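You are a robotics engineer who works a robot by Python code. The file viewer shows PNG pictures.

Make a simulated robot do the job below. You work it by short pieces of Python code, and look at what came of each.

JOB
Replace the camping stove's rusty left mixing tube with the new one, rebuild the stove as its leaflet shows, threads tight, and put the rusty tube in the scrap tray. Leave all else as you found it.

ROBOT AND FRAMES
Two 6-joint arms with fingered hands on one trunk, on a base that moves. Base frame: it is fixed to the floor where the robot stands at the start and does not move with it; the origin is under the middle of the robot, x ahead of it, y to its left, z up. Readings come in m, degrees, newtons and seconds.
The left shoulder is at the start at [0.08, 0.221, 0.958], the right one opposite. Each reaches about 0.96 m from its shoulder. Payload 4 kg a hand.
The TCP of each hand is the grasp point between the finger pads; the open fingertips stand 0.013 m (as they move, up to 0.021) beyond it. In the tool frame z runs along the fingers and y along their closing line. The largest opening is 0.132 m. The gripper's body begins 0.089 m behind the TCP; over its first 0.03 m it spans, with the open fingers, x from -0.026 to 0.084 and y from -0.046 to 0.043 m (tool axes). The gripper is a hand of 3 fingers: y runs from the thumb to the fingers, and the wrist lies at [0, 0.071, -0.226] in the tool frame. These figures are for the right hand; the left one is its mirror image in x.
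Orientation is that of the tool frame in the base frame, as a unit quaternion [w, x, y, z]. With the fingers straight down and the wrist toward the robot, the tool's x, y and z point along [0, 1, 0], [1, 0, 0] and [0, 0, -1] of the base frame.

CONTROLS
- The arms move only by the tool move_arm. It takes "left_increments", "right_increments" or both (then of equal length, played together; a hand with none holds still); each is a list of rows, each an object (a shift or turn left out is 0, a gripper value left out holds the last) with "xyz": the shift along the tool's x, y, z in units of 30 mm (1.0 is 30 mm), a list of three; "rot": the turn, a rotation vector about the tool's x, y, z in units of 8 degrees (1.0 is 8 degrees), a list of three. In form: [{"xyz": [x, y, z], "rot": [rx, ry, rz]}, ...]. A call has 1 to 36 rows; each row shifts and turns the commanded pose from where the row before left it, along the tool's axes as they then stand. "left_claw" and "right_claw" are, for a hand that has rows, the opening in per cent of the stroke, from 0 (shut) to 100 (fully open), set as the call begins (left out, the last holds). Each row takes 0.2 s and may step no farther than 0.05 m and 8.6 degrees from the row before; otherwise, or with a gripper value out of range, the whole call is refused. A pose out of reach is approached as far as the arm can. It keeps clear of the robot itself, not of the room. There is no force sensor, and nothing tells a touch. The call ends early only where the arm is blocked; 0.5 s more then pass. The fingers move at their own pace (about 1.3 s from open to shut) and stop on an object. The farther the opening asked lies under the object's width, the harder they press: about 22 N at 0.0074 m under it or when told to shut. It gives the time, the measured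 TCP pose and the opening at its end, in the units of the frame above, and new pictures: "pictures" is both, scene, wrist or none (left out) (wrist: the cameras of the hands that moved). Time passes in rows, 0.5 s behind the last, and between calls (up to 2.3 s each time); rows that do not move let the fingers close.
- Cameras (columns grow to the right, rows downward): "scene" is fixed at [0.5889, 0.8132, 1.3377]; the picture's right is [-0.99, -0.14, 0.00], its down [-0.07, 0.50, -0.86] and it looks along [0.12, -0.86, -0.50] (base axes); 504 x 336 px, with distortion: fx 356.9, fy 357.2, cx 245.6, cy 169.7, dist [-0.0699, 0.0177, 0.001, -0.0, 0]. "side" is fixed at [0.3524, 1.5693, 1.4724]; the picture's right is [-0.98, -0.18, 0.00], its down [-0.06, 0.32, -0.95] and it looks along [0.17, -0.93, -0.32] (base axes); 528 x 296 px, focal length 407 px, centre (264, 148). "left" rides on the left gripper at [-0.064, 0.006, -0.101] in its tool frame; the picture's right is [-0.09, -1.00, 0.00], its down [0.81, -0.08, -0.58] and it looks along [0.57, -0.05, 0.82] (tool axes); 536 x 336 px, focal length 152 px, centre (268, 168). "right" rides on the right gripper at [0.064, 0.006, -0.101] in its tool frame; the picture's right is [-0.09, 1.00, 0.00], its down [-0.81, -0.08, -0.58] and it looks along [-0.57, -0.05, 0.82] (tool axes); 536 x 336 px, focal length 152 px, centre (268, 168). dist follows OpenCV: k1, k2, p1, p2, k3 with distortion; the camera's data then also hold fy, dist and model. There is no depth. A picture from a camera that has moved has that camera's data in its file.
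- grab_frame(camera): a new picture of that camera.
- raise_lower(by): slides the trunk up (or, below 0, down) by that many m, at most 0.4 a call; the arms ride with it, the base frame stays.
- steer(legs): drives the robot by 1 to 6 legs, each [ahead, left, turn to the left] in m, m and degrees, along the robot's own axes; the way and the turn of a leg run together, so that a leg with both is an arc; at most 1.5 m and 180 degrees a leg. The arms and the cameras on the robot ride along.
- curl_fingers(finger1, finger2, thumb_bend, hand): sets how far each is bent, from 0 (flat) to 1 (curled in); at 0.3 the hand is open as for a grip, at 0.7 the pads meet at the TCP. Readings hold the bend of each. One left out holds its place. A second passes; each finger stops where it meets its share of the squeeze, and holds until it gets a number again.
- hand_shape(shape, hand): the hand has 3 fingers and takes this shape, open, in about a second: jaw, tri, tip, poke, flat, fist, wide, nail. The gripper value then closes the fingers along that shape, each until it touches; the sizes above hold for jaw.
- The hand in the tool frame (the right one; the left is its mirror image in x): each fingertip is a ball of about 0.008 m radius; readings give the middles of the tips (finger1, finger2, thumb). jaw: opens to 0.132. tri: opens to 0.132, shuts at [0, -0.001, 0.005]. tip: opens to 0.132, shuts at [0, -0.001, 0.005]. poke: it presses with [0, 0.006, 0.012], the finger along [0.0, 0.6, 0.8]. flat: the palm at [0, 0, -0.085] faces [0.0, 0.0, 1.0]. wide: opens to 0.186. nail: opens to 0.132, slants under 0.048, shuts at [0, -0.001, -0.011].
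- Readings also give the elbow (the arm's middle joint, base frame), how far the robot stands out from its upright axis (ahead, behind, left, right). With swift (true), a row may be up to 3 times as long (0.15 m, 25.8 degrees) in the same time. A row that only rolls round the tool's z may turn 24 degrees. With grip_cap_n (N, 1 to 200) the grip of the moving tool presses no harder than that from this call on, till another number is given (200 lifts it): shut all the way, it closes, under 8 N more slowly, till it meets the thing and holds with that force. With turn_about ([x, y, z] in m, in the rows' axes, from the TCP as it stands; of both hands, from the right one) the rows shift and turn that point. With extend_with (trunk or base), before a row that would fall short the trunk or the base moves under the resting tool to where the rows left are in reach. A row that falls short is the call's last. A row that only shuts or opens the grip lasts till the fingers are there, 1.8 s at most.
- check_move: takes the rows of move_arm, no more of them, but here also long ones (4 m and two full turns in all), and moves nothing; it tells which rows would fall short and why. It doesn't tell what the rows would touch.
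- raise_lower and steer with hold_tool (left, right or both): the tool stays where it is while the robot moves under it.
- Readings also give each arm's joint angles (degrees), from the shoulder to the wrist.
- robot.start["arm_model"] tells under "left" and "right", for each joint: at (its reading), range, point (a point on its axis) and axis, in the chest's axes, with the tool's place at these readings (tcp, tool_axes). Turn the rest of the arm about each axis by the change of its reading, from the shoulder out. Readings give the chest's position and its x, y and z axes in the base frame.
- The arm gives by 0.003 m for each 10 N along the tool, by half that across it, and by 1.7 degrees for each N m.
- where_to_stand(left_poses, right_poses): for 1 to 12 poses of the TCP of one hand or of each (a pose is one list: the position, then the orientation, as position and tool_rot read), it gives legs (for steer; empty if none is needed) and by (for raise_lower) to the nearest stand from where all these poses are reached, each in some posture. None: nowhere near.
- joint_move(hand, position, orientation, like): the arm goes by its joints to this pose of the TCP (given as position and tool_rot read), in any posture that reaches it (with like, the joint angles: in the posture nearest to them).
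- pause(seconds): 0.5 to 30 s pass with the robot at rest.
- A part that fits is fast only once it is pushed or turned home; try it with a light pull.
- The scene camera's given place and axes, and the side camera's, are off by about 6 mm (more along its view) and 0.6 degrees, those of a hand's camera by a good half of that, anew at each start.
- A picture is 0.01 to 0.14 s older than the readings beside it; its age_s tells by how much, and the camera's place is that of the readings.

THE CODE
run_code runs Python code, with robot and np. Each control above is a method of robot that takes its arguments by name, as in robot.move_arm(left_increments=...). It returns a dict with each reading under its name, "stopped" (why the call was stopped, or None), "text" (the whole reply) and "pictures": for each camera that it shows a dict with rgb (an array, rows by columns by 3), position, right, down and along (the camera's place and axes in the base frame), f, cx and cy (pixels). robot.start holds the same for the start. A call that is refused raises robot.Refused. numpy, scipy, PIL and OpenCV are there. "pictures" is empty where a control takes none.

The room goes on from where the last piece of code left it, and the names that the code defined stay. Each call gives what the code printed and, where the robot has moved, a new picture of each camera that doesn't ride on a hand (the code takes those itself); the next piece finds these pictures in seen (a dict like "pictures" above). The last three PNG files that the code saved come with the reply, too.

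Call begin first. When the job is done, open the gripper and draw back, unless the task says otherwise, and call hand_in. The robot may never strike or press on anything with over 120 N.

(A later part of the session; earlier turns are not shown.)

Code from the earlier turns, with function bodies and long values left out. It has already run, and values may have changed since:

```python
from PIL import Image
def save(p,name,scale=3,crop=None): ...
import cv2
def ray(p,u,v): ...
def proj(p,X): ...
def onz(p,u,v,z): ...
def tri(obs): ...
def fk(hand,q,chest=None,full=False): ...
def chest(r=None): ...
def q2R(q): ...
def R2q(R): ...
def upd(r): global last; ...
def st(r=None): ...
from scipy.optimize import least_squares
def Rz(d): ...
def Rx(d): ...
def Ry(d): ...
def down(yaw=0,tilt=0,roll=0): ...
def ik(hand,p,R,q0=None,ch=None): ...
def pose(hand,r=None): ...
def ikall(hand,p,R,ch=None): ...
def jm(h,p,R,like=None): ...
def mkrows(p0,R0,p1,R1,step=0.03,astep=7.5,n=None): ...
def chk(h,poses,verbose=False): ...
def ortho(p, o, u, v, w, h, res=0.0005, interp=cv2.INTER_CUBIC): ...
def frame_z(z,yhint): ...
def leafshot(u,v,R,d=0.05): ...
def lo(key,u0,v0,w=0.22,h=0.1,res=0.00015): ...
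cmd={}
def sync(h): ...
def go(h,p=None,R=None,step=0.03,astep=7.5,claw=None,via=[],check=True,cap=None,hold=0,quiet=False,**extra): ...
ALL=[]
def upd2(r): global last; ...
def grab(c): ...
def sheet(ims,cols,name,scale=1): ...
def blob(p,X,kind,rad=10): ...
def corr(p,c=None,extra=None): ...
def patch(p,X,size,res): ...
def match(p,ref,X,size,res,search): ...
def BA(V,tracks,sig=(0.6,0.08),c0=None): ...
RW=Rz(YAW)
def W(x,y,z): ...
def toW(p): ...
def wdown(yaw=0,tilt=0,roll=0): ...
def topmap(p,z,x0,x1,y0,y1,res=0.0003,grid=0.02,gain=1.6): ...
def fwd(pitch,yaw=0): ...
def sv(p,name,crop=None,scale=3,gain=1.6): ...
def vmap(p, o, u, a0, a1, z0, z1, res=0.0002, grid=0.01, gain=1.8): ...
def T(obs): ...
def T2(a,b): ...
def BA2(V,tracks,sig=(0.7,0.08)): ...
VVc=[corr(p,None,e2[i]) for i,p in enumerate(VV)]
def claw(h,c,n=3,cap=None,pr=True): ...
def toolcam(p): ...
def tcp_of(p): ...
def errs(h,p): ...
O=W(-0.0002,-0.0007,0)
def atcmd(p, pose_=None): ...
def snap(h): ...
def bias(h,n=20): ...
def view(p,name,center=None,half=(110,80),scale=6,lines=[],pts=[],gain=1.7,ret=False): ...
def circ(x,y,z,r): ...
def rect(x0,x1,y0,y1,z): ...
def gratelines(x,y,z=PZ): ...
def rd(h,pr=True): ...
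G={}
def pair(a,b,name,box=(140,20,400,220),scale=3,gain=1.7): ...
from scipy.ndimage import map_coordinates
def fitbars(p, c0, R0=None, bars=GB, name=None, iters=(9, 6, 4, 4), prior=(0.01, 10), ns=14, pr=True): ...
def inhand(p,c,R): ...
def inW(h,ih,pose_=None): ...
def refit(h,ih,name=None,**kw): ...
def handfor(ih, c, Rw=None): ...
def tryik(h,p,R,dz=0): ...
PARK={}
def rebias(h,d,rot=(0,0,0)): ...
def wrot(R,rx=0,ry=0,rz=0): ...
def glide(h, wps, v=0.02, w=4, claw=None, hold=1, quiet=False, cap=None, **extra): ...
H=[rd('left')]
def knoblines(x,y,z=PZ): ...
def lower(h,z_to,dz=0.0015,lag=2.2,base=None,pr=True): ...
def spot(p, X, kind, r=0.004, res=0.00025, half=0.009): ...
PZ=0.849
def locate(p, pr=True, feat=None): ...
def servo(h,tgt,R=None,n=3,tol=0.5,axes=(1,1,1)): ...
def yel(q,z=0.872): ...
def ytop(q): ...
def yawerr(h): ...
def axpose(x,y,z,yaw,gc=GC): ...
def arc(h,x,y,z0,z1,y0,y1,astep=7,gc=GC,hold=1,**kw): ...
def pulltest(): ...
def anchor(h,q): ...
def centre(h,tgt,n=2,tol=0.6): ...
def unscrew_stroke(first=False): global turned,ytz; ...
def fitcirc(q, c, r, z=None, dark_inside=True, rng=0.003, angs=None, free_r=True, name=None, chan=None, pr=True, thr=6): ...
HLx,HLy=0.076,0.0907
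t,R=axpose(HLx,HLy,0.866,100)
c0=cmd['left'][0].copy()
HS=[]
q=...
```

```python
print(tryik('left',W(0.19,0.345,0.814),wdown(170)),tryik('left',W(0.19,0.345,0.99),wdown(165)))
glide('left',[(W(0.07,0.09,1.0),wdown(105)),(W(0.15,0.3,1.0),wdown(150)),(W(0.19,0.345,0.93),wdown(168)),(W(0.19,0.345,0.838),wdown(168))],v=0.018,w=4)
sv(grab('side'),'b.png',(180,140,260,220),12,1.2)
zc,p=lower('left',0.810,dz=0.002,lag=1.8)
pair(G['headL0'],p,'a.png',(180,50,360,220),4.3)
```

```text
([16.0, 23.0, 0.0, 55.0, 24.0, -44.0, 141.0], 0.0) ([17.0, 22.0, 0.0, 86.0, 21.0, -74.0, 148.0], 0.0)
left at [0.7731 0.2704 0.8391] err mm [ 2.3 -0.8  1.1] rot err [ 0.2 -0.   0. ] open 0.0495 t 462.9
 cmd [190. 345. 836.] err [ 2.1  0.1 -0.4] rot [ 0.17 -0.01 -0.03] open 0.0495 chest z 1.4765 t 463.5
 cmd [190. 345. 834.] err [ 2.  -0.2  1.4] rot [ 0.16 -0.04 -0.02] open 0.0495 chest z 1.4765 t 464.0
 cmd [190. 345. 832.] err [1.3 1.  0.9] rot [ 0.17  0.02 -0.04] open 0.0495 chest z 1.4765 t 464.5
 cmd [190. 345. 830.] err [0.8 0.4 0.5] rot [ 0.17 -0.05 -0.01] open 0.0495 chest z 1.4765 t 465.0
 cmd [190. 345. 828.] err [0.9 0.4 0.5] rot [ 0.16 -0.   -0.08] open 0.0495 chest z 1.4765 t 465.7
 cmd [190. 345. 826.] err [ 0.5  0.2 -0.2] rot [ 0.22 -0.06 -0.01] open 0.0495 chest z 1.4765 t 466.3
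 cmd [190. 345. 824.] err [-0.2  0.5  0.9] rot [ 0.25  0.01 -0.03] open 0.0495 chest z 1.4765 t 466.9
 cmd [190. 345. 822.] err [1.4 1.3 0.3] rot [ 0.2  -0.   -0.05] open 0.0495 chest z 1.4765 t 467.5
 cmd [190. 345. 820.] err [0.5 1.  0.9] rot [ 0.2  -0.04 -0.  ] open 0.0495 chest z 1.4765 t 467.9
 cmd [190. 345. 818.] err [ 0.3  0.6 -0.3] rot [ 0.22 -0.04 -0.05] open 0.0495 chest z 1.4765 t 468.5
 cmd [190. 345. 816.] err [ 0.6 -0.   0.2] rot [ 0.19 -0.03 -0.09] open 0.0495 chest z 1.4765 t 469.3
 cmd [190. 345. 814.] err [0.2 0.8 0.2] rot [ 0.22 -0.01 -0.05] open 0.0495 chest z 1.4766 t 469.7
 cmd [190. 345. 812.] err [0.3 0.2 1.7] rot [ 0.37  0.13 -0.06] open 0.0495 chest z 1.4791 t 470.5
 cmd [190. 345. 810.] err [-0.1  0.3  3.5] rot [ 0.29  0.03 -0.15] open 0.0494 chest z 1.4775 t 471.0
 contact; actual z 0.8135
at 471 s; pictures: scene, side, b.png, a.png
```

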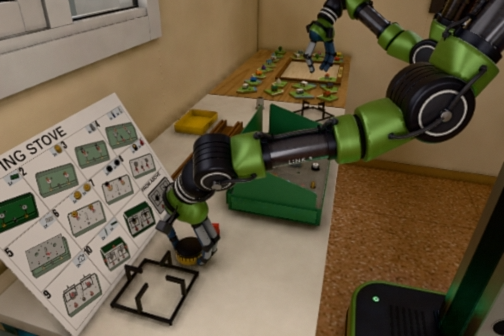

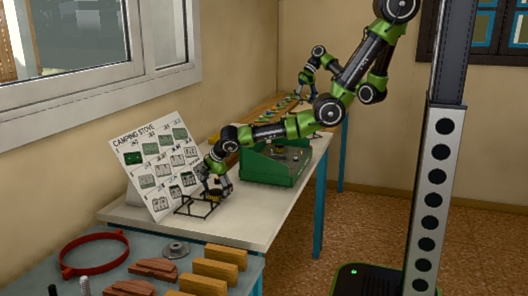

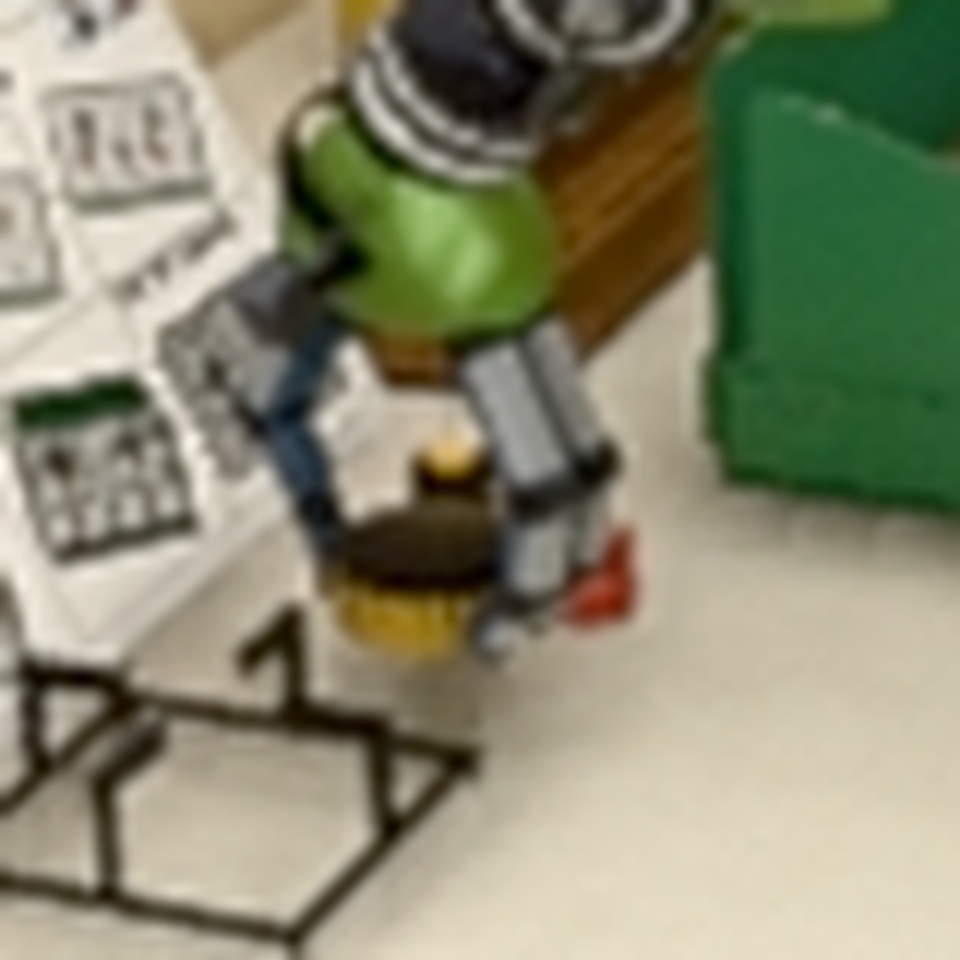

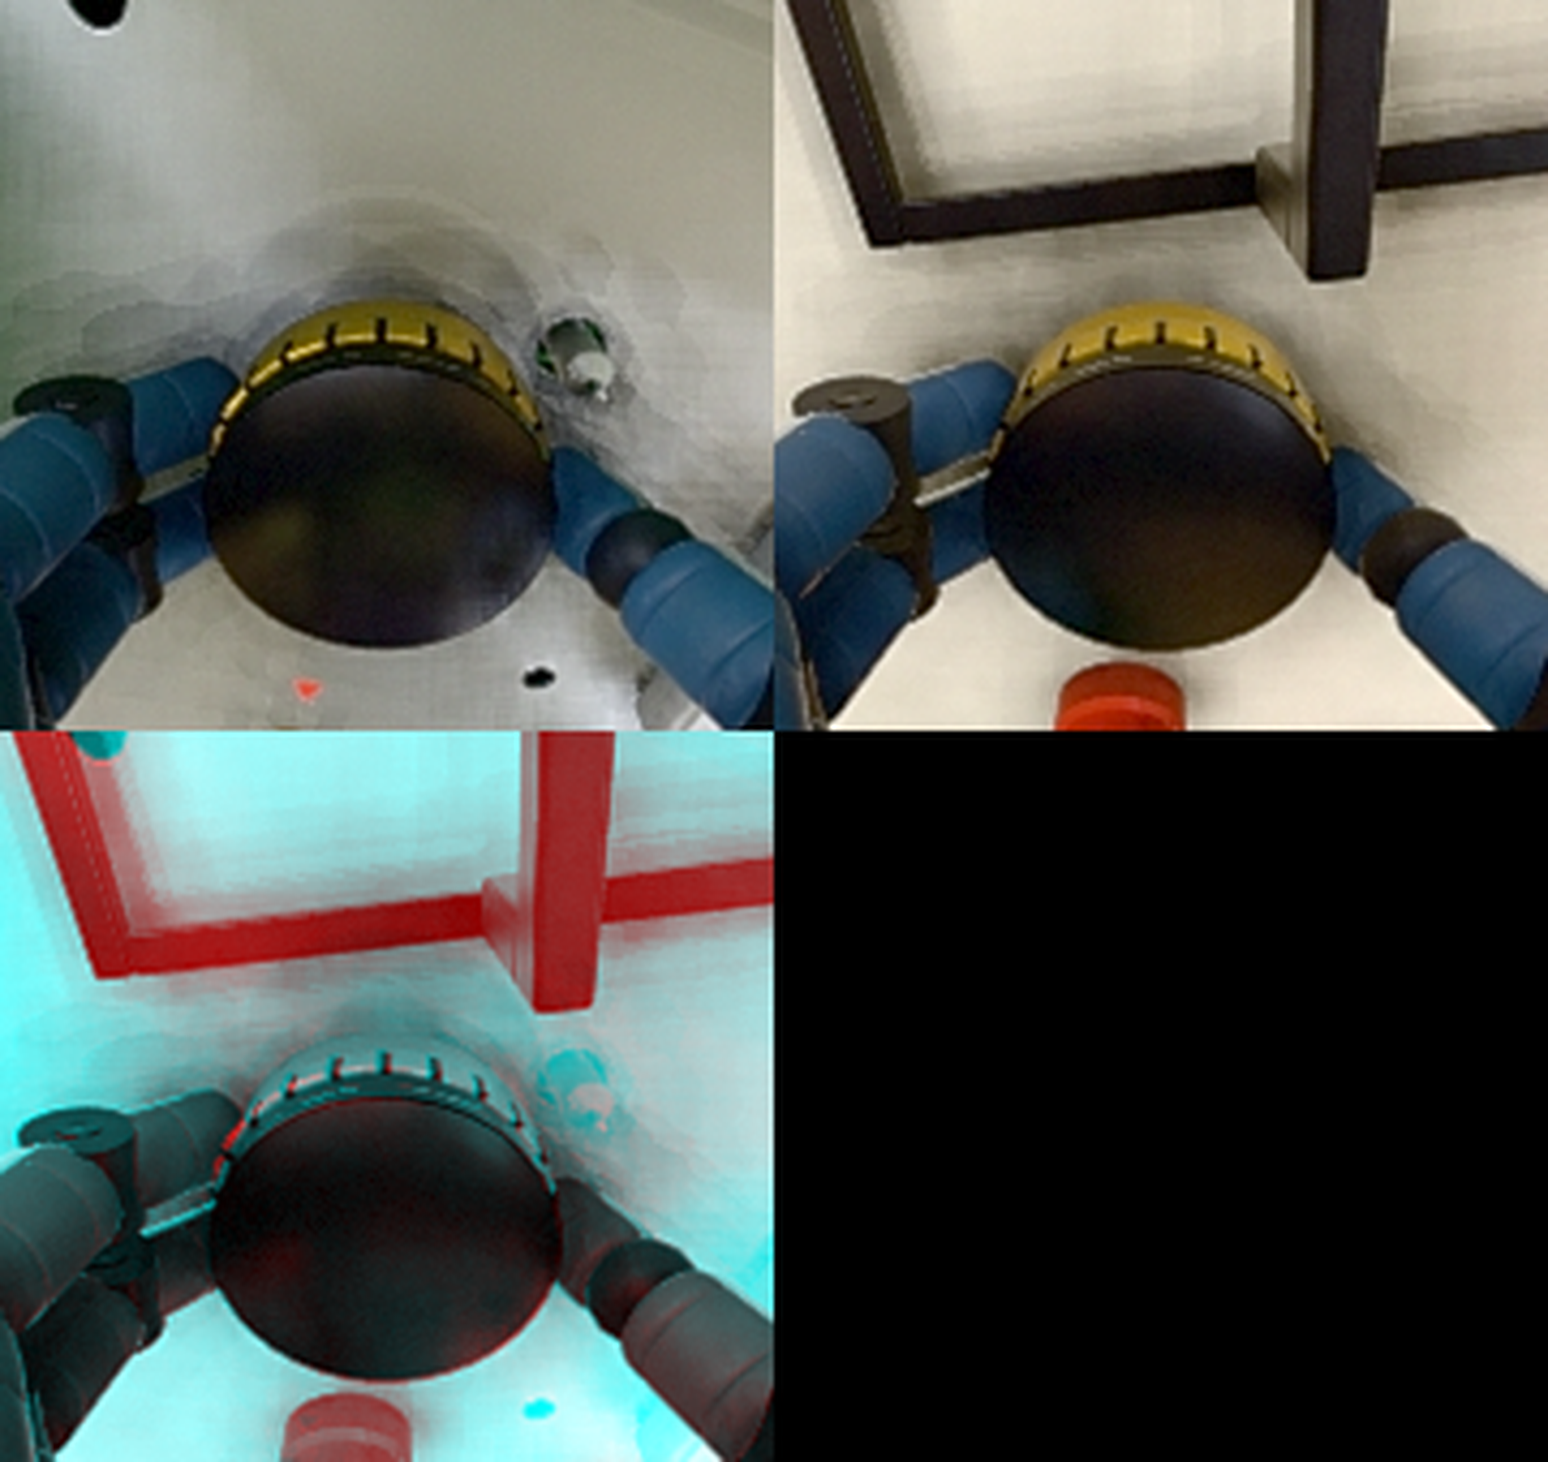

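```python
go('left',W(0.19,0.345,0.8135),hold=1,quiet=True,check=False);a=rd('left')
claw('left',54);PARK['headL']=cmd['left'];G['headL_park']=rd('left')
go('left',W(0.19,0.345,0.86),step=0.008,quiet=True)
glide('left',[(W(0.17,0.345,0.96),None),(W(0.08,0.34,1.02),wdown(135))],v=0.025)
GCR=np.array([0.0008,0.0013,0])
HRx,HRy=0.0763,-0.0895
t,R=axpose(HRx,HRy,0.91,-100,GCR)
glide('right',[(W(0.07,-0.2,1.02),wdown(-115)),(t+[0,0,0.08],R),(t,R)],claw=45,hold=2,v=0.025)
q=locate(rd('right'));G['headR_hover']=q
fitcirc(q,[HRx,HRy,0.877],0.022,angs=np.arange(90,270,5),name='a.png')
for pp in H: fitcirc(locate(pp,False),[HRx,HRy,0.877],0.022,angs=np.arange(120,330,5))
```

```text
cmd [190.  345.  813.5] err [1.4 0.6 0.8] rot [ 0.11  0.01 -0.19] open 0.0494 chest z 1.4769 t 471.6
left claw 54 open 0.0639 tips [[-11.5, 39.9, 6.1], [11.5, 39.9, 5.1], [0.4, -40.5, 3.8]] bend [0.51, 0.5, 0.51] t 473.6
 cmd [190.  345.  813.5] err [1.6 0.4 1.7] rot [ 0.28  0.13 -0.12] open 0.0639 chest z 1.477 t 473.6
left at [0.6634 0.2831 1.0193] err mm [ 2.2  1.1 -0.7] rot err [ 0.4 -0.1 -0.2] open 0.0725 t 479.3
right at [ 0.5973 -0.1393  0.9115] err mm [1.5 1.8 1.5] rot err [0.  0.1 0.2] open 0.0591 t 483.6
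 cmd [ 75.7 -88.1 910. ] err [1.1 2.7 1.9] rot [-0.01  0.12  0.14] open 0.0591 chest z 1.4776 t 483.6
  loc n 6 tcp [ 76.2 -85.  912.2] shift [-0.42 -0.17  0.05 -0.01 -0.02  0.06] res 0.33
  circle [ 76.7 -89.4  22. ] z 0.877 n 36 inl 34
a.png crop 202 88 scale 10
  circle [ 77.  -90.1  22.8] z 0.877 n 40 inl 29
  circle [ 77.  -90.2  22.2] z 0.877 n 40 inl 35
  circle [ 76.7 -89.7  22.1] z 0.877 n 42 inl 40
at 484 s; pictures: scene, side, a.png
```

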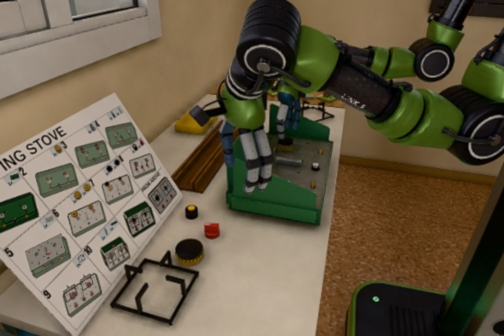

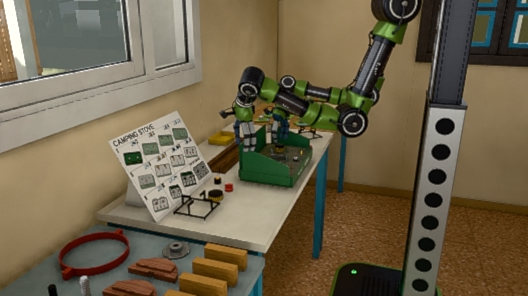

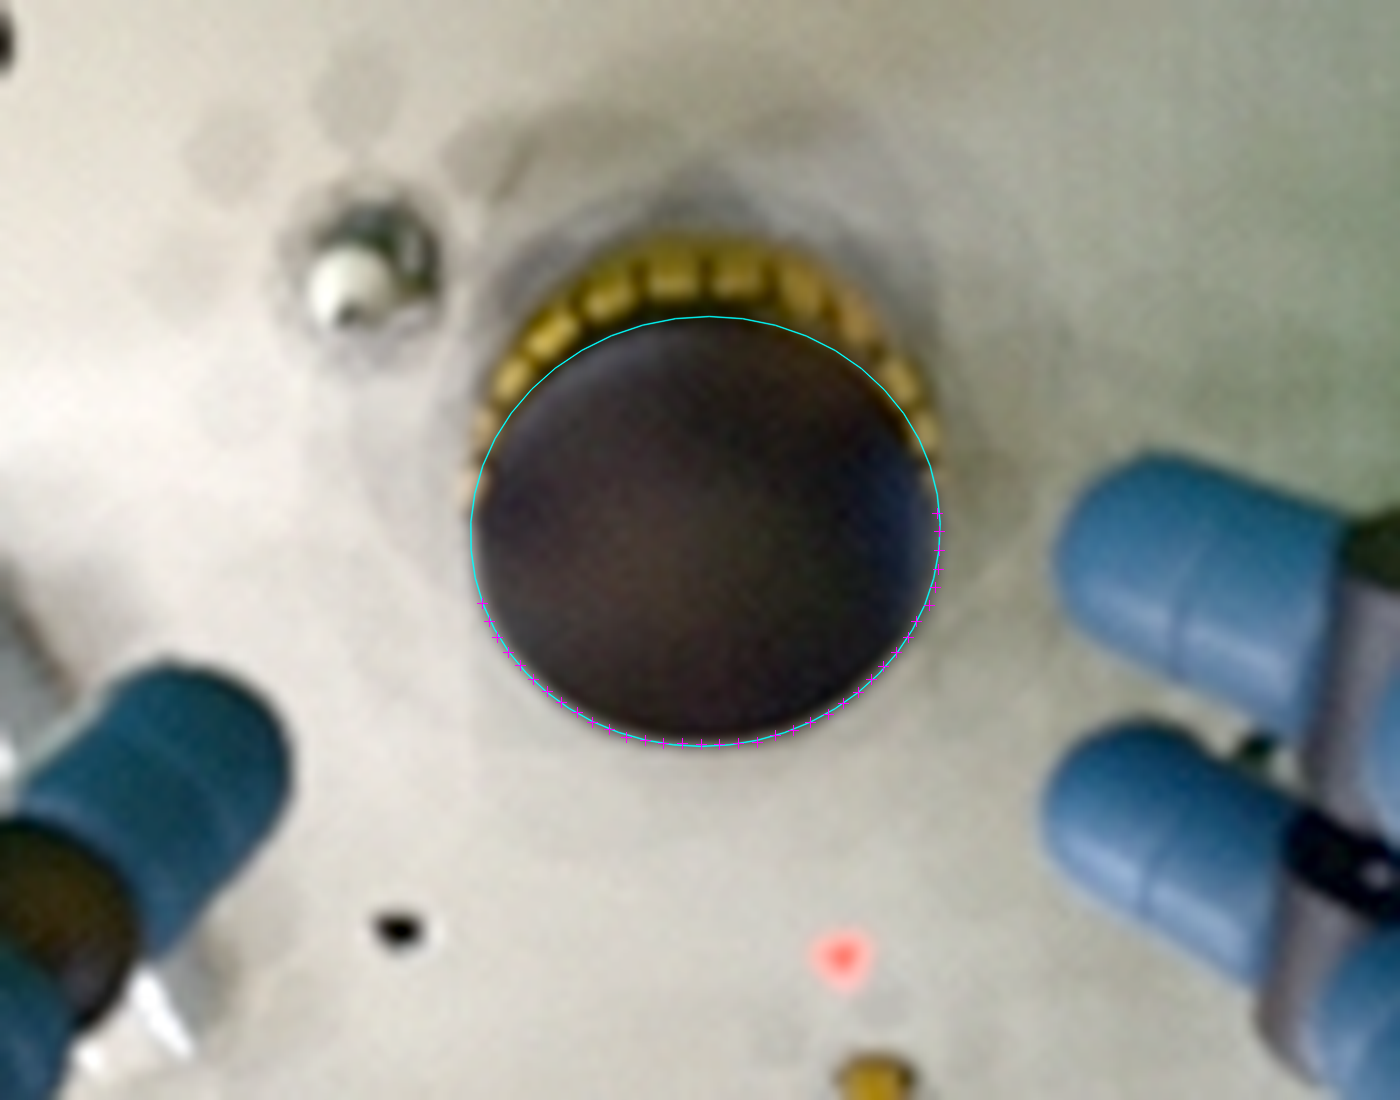

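```python
anchor('right',q)
HRx,HRy=0.0766,-0.0896
t,R=axpose(HRx,HRy,0.866,-100,GCR)
go('right',t+[0,0,0.02],R,step=0.008,quiet=True);go('right',t,R,step=0.005,hold=1,quiet=True)
q=centre('right',axpose(HRx,HRy,0.8655,-100,GCR)[0]);G['headR_open']=q
claw('right',0,3);q=locate(rd('right'));G['headR0']=q
c0=cmd['right'][0].copy()
for dz in(0.002,0.004):
    go('right',c0+[0,0,dz],hold=1,quiet=True);q=locate(rd('right'))
rise=q['tcp'][0][2]-G['headR0']['tcp'][0][2];print(rise)
if rise>0.0025:
    HSR=[]
    for dz in(0.008,0.014,0.025,0.05,0.09):
        go('right',c0+[0,0,dz],step=0.003 if dz<0.03 else 0.008,hold=1,quiet=True);q=locate(rd('right'));HSR.append(q)
pair(G['headR0'],q,'a.png',(180,50,360,220),4.3)
```

```text
centred n 6 off [ 0.3 -0.1  0.4]
right claw 0 open 0.0375 tips [[11.7, 28.3, 4.8], [-12.3, 26.9, 5.6], [-0.1, -25.4, 3.3]] bend [0.58, 0.58, 0.59] t 489.0
 cmd [ 75.7 -88.1 865.1] err [ 0.5 -1.2 -0.3] rot [0.04 0.09 0.16] open 0.0375 chest z 1.4776 t 489.0
  loc n 6 tcp [ 75.6 -87.9 864.9] shift [-0.14  1.44  0.09 -0.09 -0.05  0.05] res 0.32
 cmd [ 75.7 -88.1 867.1] err [ 1.6 -0.7 -0.3] rot [-0.03  0.08  0.2 ] open 0.0375 chest z 1.4776 t 489.6
  loc n 6 tcp [ 76.5 -87.5 867.8] shift [-1.02  1.16  1.23  0.08 -0.01  0.03] res 0.48
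 cmd [ 75.7 -88.1 869.1] err [0.1 0.5 0. ] rot [-0.    0.07  0.19] open 0.0375 chest z 1.4776 t 490.5
  loc n 6 tcp [ 75.8 -87.4 869.7] shift [ 0.01  0.18  0.36  0.01  0.02 -0.03] res 0.12
0.004791983111552933
 cmd [ 75.7 -88.1 873.1] err [ 1.   0.1 -0.6] rot [0.01 0.06 0.18] open 0.0375 chest z 1.4776 t 491.4
  loc n 6 tcp [ 76.1 -87.8 872.9] shift [ 0.24 -0.51  0.65 -0.06 -0.02  0.04] res 0.34
 cmd [ 75.7 -88.1 879.1] err [ 0.3 -0.2 -1.4] rot [-0.01  0.03  0.14] open 0.0375 chest z 1.4776 t 492.1
  loc n 7 tcp [ 76.3 -87.5 878.5] shift [0.07 0.8  0.83 0.01 0.02 0.05] res 0.37
 cmd [ 75.7 -88.1 890.1] err [ 1.7 -0.9 -0.8] rot [-0.05  0.03  0.23] open 0.0373 chest z 1.4776 t 493.2
  loc n 7 tcp [ 76.5 -87.9 890.4] shift [-0.93  0.62  1.63  0.07 -0.02 -0.08] res 0.27
 cmd [ 75.7 -88.1 915.1] err [ 0.9 -0.9 -1. ] rot [-0.04  0.07  0.16] open 0.0373 chest z 1.4776 t 494.5
  loc n 5 tcp [ 75.7 -88.7 914.7] shift [-1.04 -0.63  1.85  0.03 -0.02  0.04] res 0.23
 cmd [ 75.7 -88.1 955.1] err [ 2.3 -1.4  0.6] rot [-0.05  0.08  0.16] open 0.0374 chest z 1.4776 t 496.1
  loc n 5 tcp [ 77.6 -88.8 956.5] shift [-0.18  1.34  1.04  0.05 -0.04  0.03] res 0.17
at 496 s; pictures: scene, side, a.png
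```

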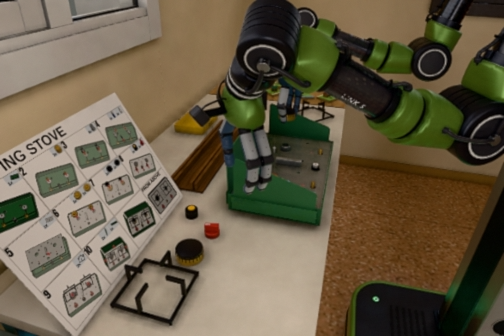

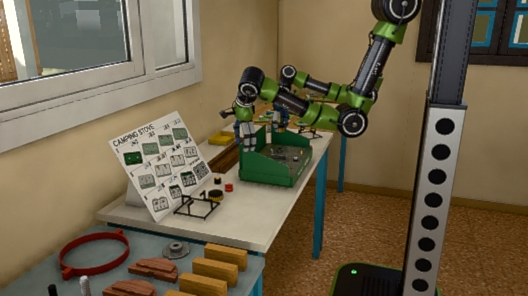

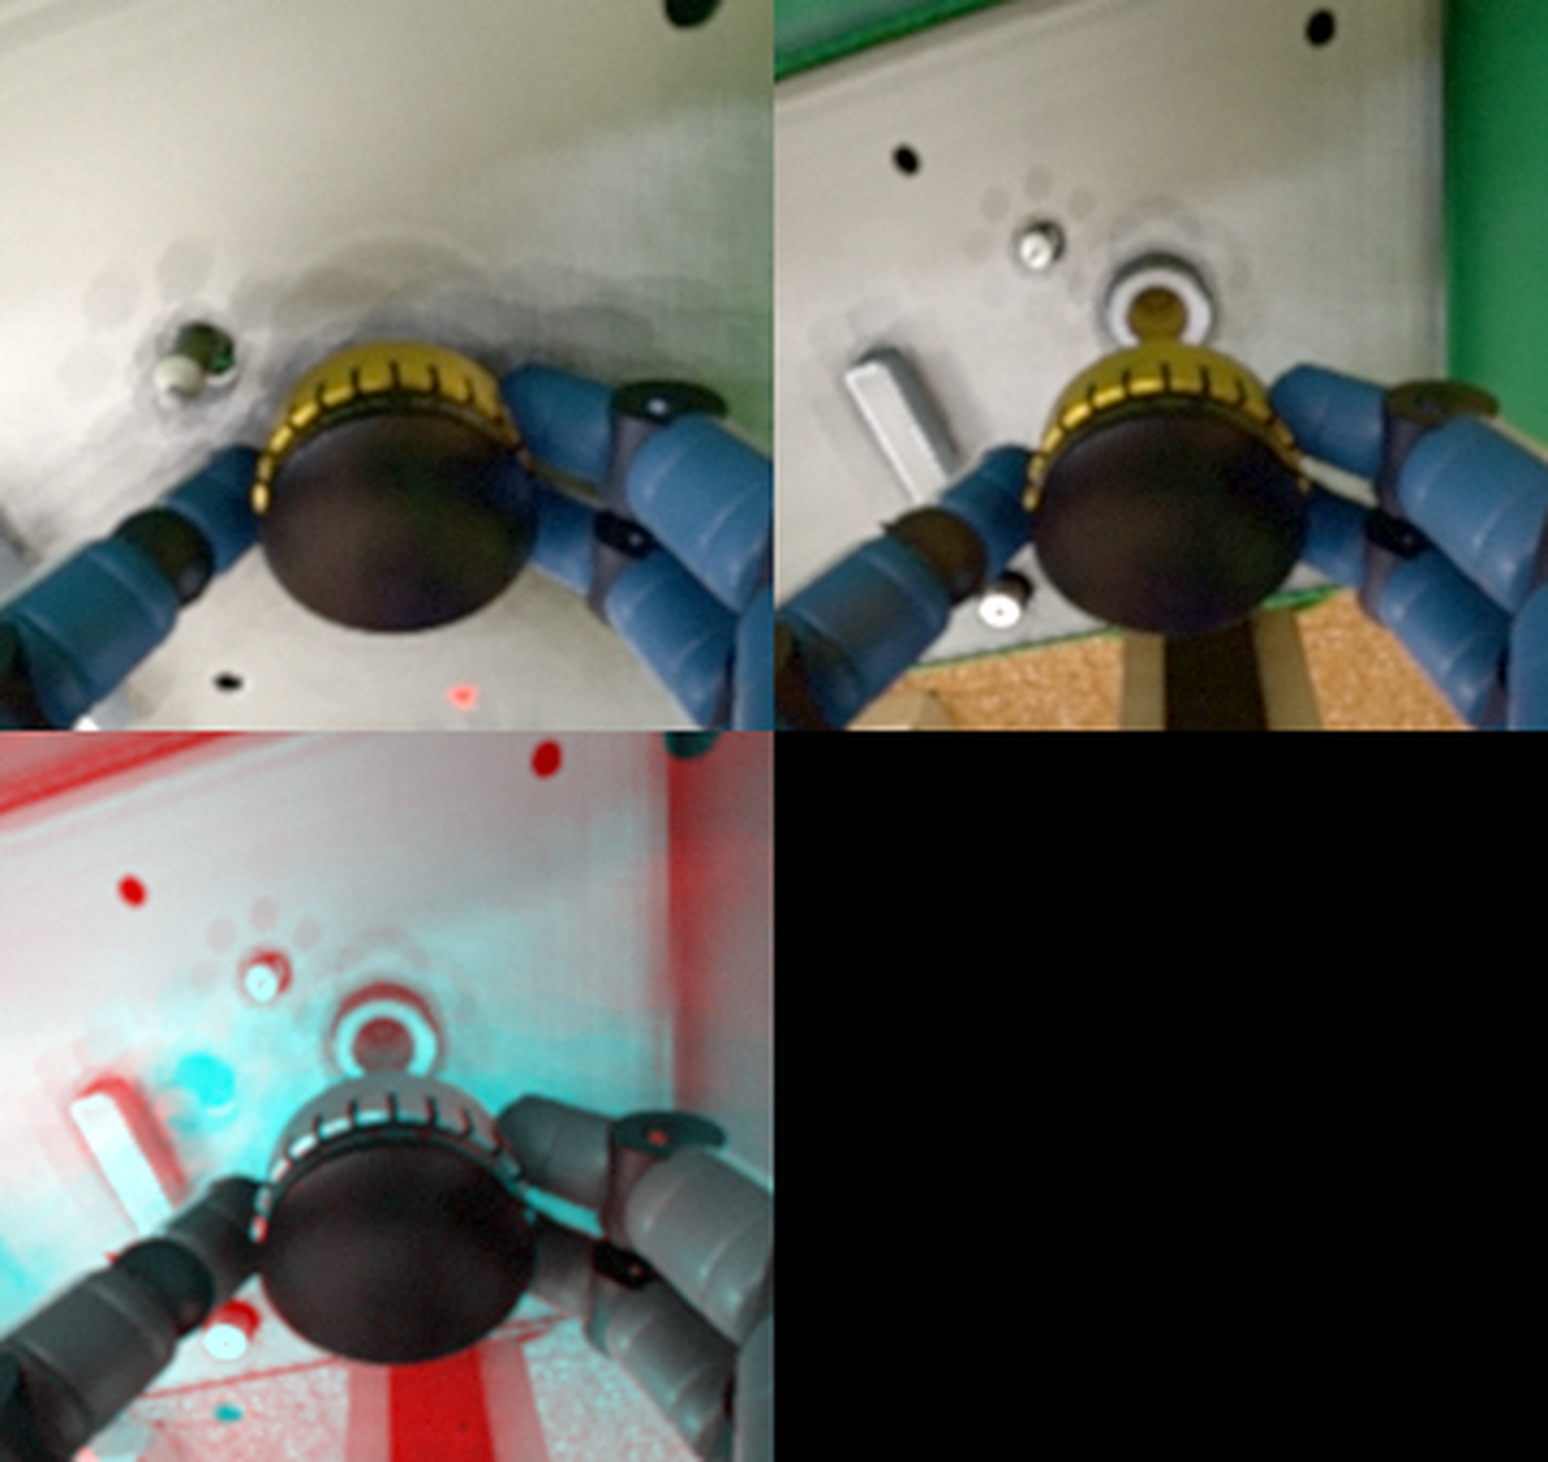

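```python
glide('right',[(W(0.07,-0.1,1.0),wdown(-105)),(W(0.065,-0.30,1.0),wdown(-120)),(W(0.065,-0.31,0.826),wdown(-110))],v=0.018,w=4)
zc,p=lower('right',0.811,dz=0.002,lag=1.8)
go('right',W(0.065,-0.31,(zc or 0.8145)+0.0003),hold=1,quiet=True,check=False);a=rd('right')
claw('right',45);PARK['headR']=cmd['right'];G['headR_park']=rd('right')
pair(a,G['headR_park'],'a.png',(180,50,360,220),4.3)
go('right',W(0.065,-0.31,0.86),step=0.008,quiet=True)
glide('right',[(W(0.065,-0.32,0.96),None),(W(0.05,-0.38,1.02),wdown(-135))],v=0.025)
H2=[]
glide('left',[(W(0.06,0.1,1.02),wdown(100)),(W(0.06,0.07,0.95),wdown(90))],claw=100,hold=2);H2.append(locate(rd('left')))
glide('left',[(W(0.06,-0.07,0.95),wdown(90))],hold=2);H2.append(locate(rd('left')))
glide('left',[(W(-0.04,0.0,0.95),wdown(90))],hold=2);H2.append(locate(rd('left')))
for nm,p in zip('bc',H2): Image.fromarray(topmap(p,PZ,-0.07,0.18,-0.2,0.2,0.00027)).save(nm+'.png')
```

```text
right at [ 0.5539 -0.3582  0.8255] err mm [ 0.5  1.  -0.5] rot err [ 0.1  0.3 -0.3] open 0.0371 t 502.0
 cmd [  65. -310.  824.] err [ 0.5 -1.2  1.2] rot [ 0.03  0.32 -0.27] open 0.0367 chest z 1.4767 t 502.6
 cmd [  65. -310.  822.] err [-1.  -1.3  0.3] rot [-0.06  0.31 -0.23] open 0.0367 chest z 1.4767 t 503.1
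 cmd [  65. -310.  820.] err [ 0.3 -1.3 -0. ] rot [-0.01  0.3  -0.24] open 0.0367 chest z 1.4767 t 503.7
 cmd [  65. -310.  818.] err [-0.  -1.8  0. ] rot [ 0.03  0.47 -0.26] open 0.0368 chest z 1.4767 t 504.3
 cmd [  65. -310.  816.] err [-0.3 -1.  -0.2] rot [-0.06  0.26 -0.25] open 0.0368 chest z 1.4767 t 504.8
 cmd [  65. -310.  814.] err [-0.3 -0.8  0.8] rot [ 0.06  0.24 -0.24] open 0.0371 chest z 1.4768 t 505.3
 cmd [  65. -310.  812.] err [ 0.2 -0.3  2.7] rot [ 0.3   0.12 -0.28] open 0.0374 chest z 1.4777 t 505.8
 contact; actual z 0.8147
 cmd [  65. -310.  815.] err [ 1.  -1.1  0. ] rot [ 0.16  0.16 -0.16] open 0.0374 chest z 1.4776 t 506.3
right claw 45 open 0.0597 tips [[12.0, 38.6, 4.8], [-11.9, 37.1, 5.5], [0.3, -39.3, 4.0]] bend [0.52, 0.52, 0.52] t 507.9
 cmd [  65. -310.  815.] err [ 0.5 -1.2  0.4] rot [-0.03  0.33 -0.25] open 0.0597 chest z 1.4777 t 507.9
right at [ 0.5284 -0.4269  1.0192] err mm [-0.1 -0.6 -0.8] rot err [ 0.4  0.2 -0. ] open 0.0597 t 512.8
left at [0.603  0.0163 0.9499] err mm [ 0.2 -1.3 -0.1] rot err [ 0.5  0.2 -0.4] open 0.1308 t 517.2
 cmd [ 60.  70. 950.] err [ 0.6 -0.4 -0.5] rot [ 0.43  0.28 -0.4 ] open 0.1308 chest z 1.4763 t 517.2
  loc n 9 tcp [ 60.7  69.9 949.9] shift [-0.07 -0.29  0.72 -0.1   0.04  0.16] res 0.18
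left at [ 0.5823 -0.1216  0.9491] err mm [-0.5 -0.7 -0.9] rot err [ 0.5  0.2 -0.3] open 0.1308 t 520.6
 cmd [ 60. -70. 950.] err [-1.1 -0.8 -1.5] rot [ 0.44  0.27 -0.34] open 0.1308 chest z 1.4763 t 520.6
  loc n 9 tcp [ 59.8 -70.4 948.5] shift [ 1.58  0.64  0.51 -0.01 -0.02  0.11] res 0.16
left at [ 0.4936 -0.0371  0.9479] err mm [-0.2  0.2 -2.1] rot err [ 0.5  0.2 -0.3] open 0.1308 t 523.0
 cmd [-40.   0. 950.] err [-0.3  0.  -1.6] rot [ 0.42  0.25 -0.3 ] open 0.1308 chest z 1.4793 t 523.0
  loc n 6 tcp [-39.2   0.6 948.7] shift [ 1.05  0.84 -0.08 -0.03 -0.03  0.04] res 0.25
at 523 s; pictures: scene, side, a.png, b.png, c.png
```

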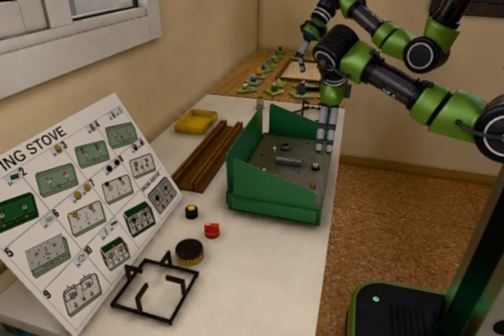

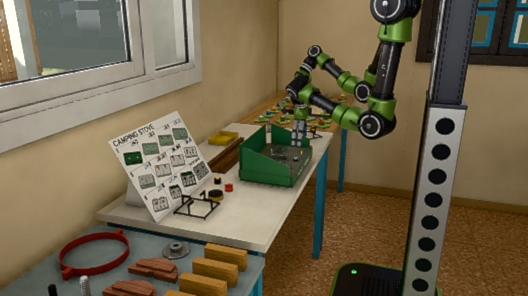

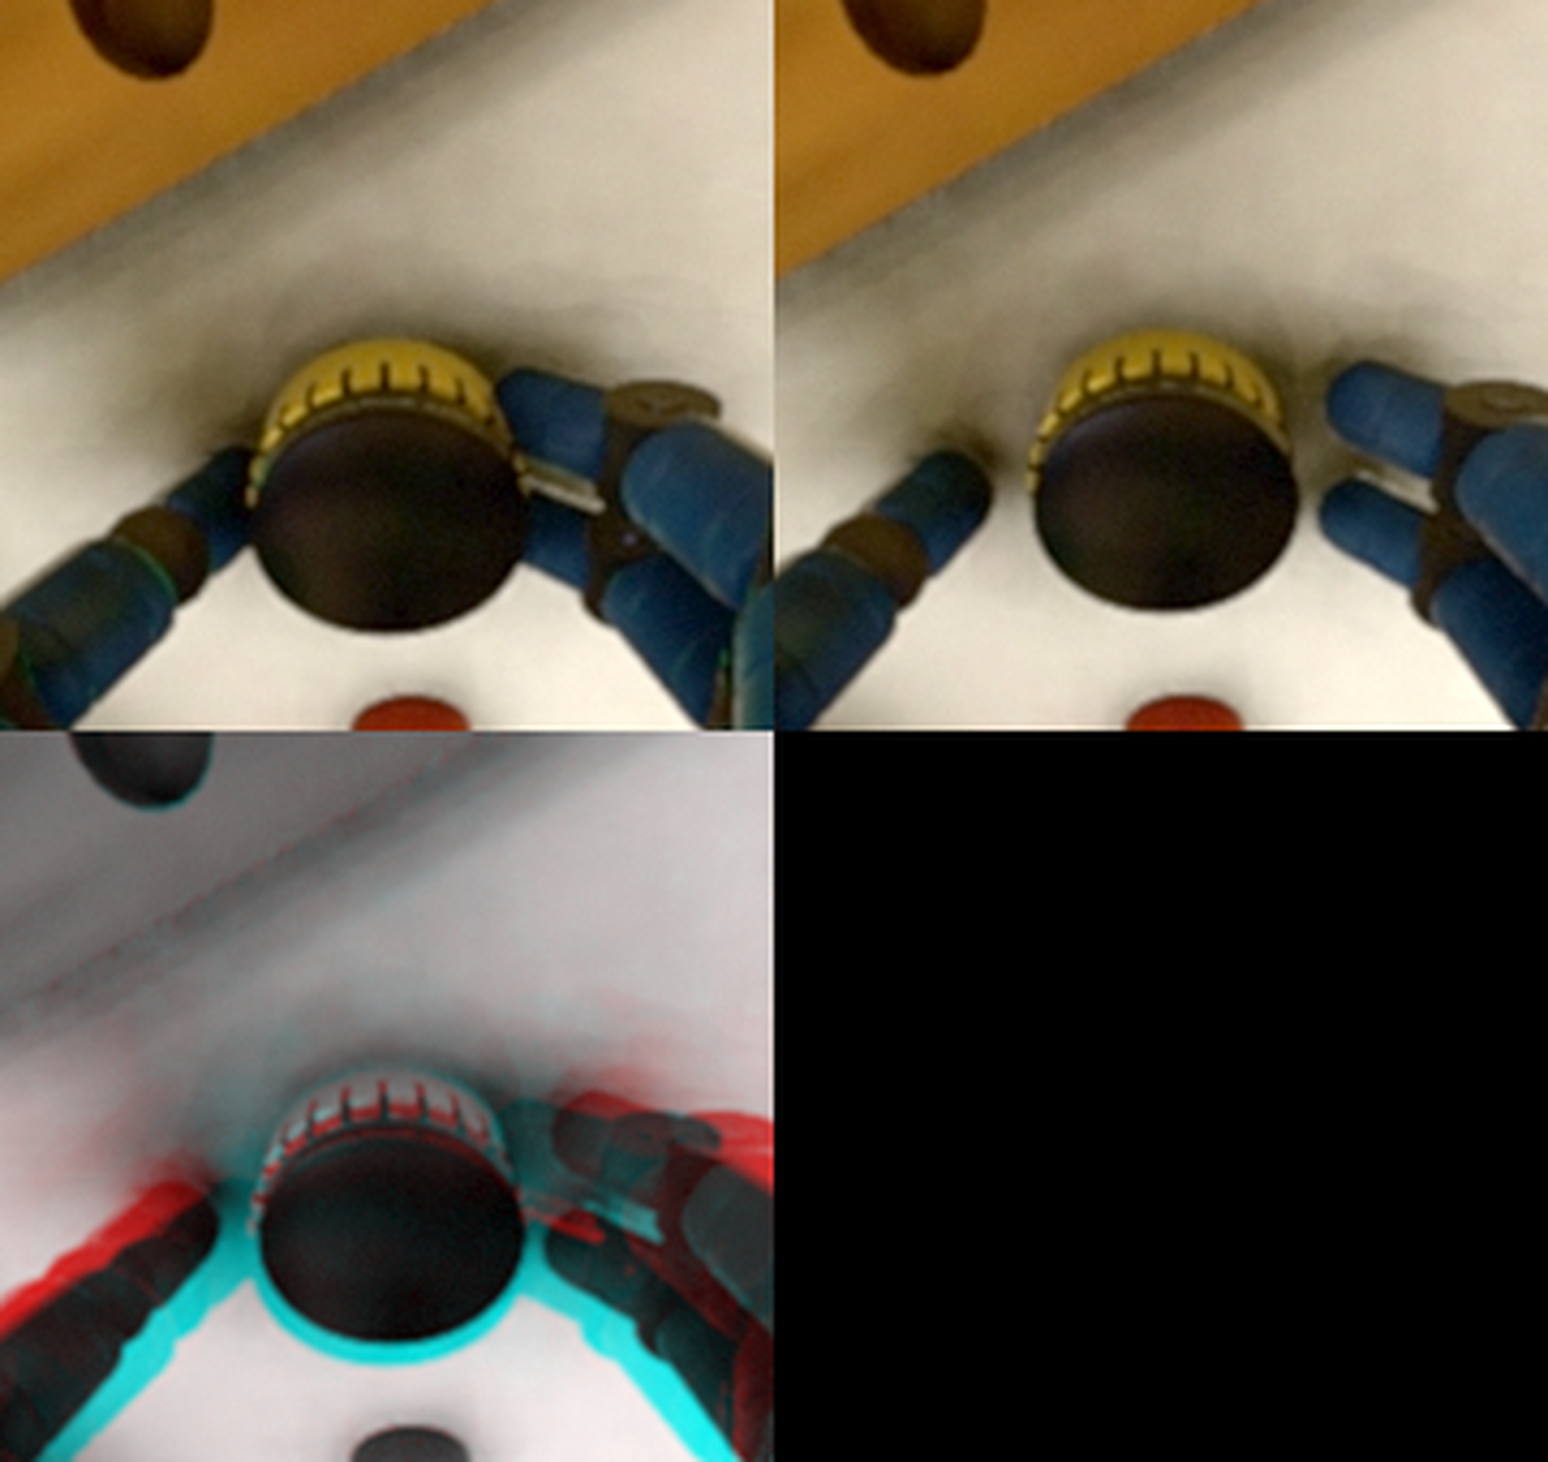

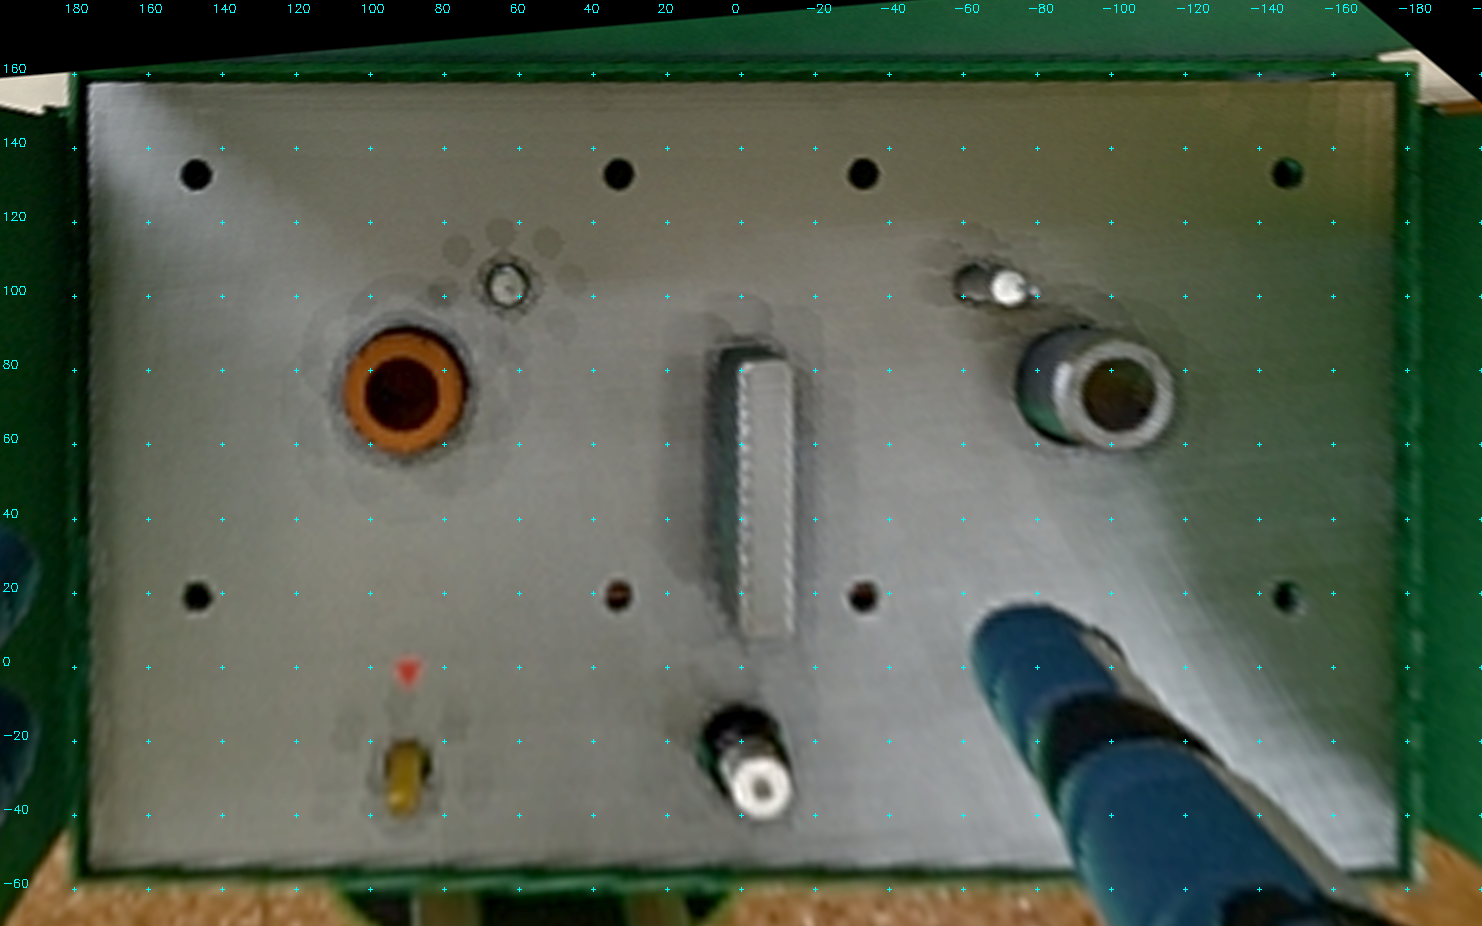

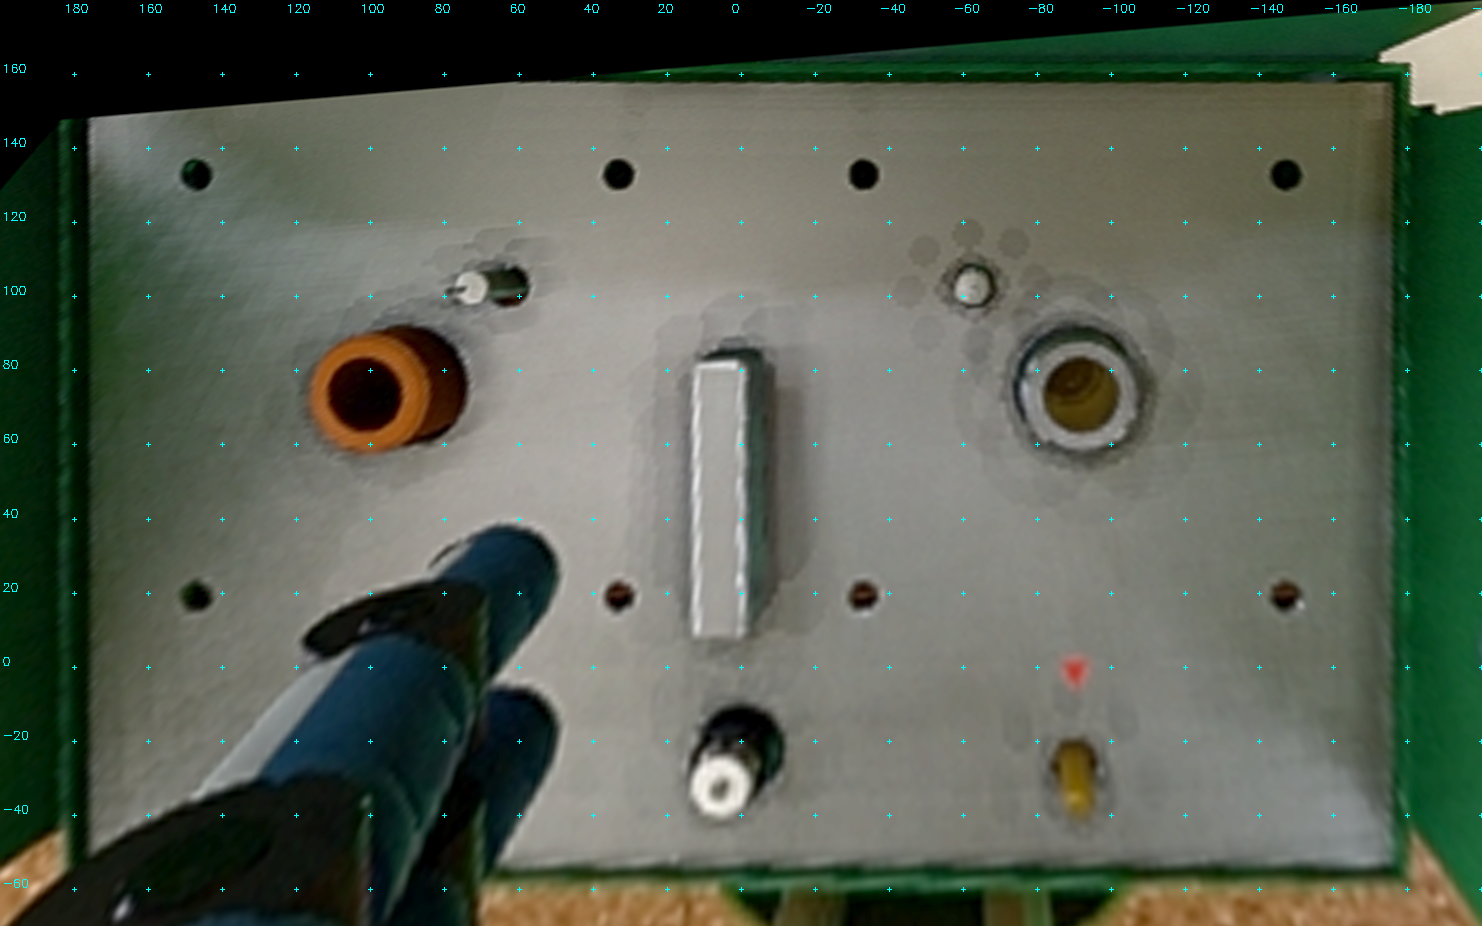

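```python
def captop(p,r,guess,angs,cam=None):
    # cap's top circle with the radius known: gives centre and height
    q=cam or corr(p);z=guess[2];c=np.array(guess,float)
    for i in range(3):
        x=fitcirc(q,c,r,angs=angs,pr=False,rng=0.004 if i==0 else 0.002);o=toW(q['position']);k=r/x[2]
        c=o+(np.array([x[0],x[1],c[2]])-o)*k
    return c
print('L seated',captop(G['headL0'],0.0282,[0.0765,0.0905,0.877],np.arange(110,270,5)),'L parked',captop(G['headL_park'],0.0282,[0.19,0.345,0.825],np.arange(170,350,5),atcmd(G['headL_park'])))
print('R seated',captop(G['headR0'],0.022,[0.0765,-0.0895,0.877],np.arange(90,250,5)),'R parked',captop(G['headR_park'],0.022,[0.065,-0.31,0.823],np.arange(80,250,5),atcmd(G['headR_park'])))
def M2(a,b):
    return T([(H2[0],*proj(H2[0],W(0.18-a[1]*0.00027,0.2-a[0]*0.00027,PZ))[0]),(H2[1],*proj(H2[1],W(0.18-b[1]*0.00027,0.2-b[0]*0.00027,PZ))[0])])
for nm,a,b in [('tubeL',(401.5,394),(365,394)),('tubeR',(1118,394),(1081,394)),('elL',(507,286),(471,287)),('elR',(1009,288),(973,286)),('batt',(762,789),(720,788)),('handle far',(767,359),(718,359)),('handle near',(767,637),(719,637))]: print(nm,M2(a,b))
Rp=wrot(wdown(90),rx=4)
glide('left',[(W(0.052,0.0,0.92),Rp)],claw=26,hold=1);q=locate(rd('left'));anchor('left',q)
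go('left',W(0.052,0,0.88),step=0.008,quiet=True);go('left',W(0.052,0,0.866),step=0.004,hold=1,quiet=True)
q=centre('left',W(0.052,0,0.8645));G['plate_open']=q
sv(q,'a.png')
```

```text
L seated [0.076  0.0908 0.8778] L parked [0.1889 0.3454 0.8221]
R seated [ 0.0762 -0.0911  0.878 ] R parked [ 0.0646 -0.3123  0.8222]
tubeL (array([ 76.9,  90.6, 862. ]), [0.0, 0.0])
tubeR (array([ 77. , -90. , 862.2]), [0.0, 0.0])
elL (array([104.1,  64. , 861.8]), [0.0001, 0.0001])
elR (array([103.9, -62.8, 861.9]), [0.0002, 0.0002])
batt (array([-21.1,   0.4, 863.8]), [0.0001, 0.0001])
handle far (array([ 86.7,   0.1, 866.1]), [0.0, 0.0])
handle near (array([ 17.9,  -0. , 865.8]), [0.0, 0.0])
left at [ 0.5854 -0.0507  0.9177] err mm [ 0.5 -0.2 -2.3] rot err [ 0.3 -0.1 -0.4] open 0.0338 t 525.2
 cmd [ 52.   0. 920.] err [ 0.6  0.8 -1.7] rot [ 0.31 -0.06 -0.38] open 0.0338 chest z 1.4774 t 525.2
  loc n 6 tcp [ 52.5   0.5 918.5] shift [-0.03 -1.07 -0.4  -0.06  0.05  0.06] res 0.29
  centred n 4 off [ 0.1  0.2 -0.6]
at 529 s; pictures: scene, side, a.png
```

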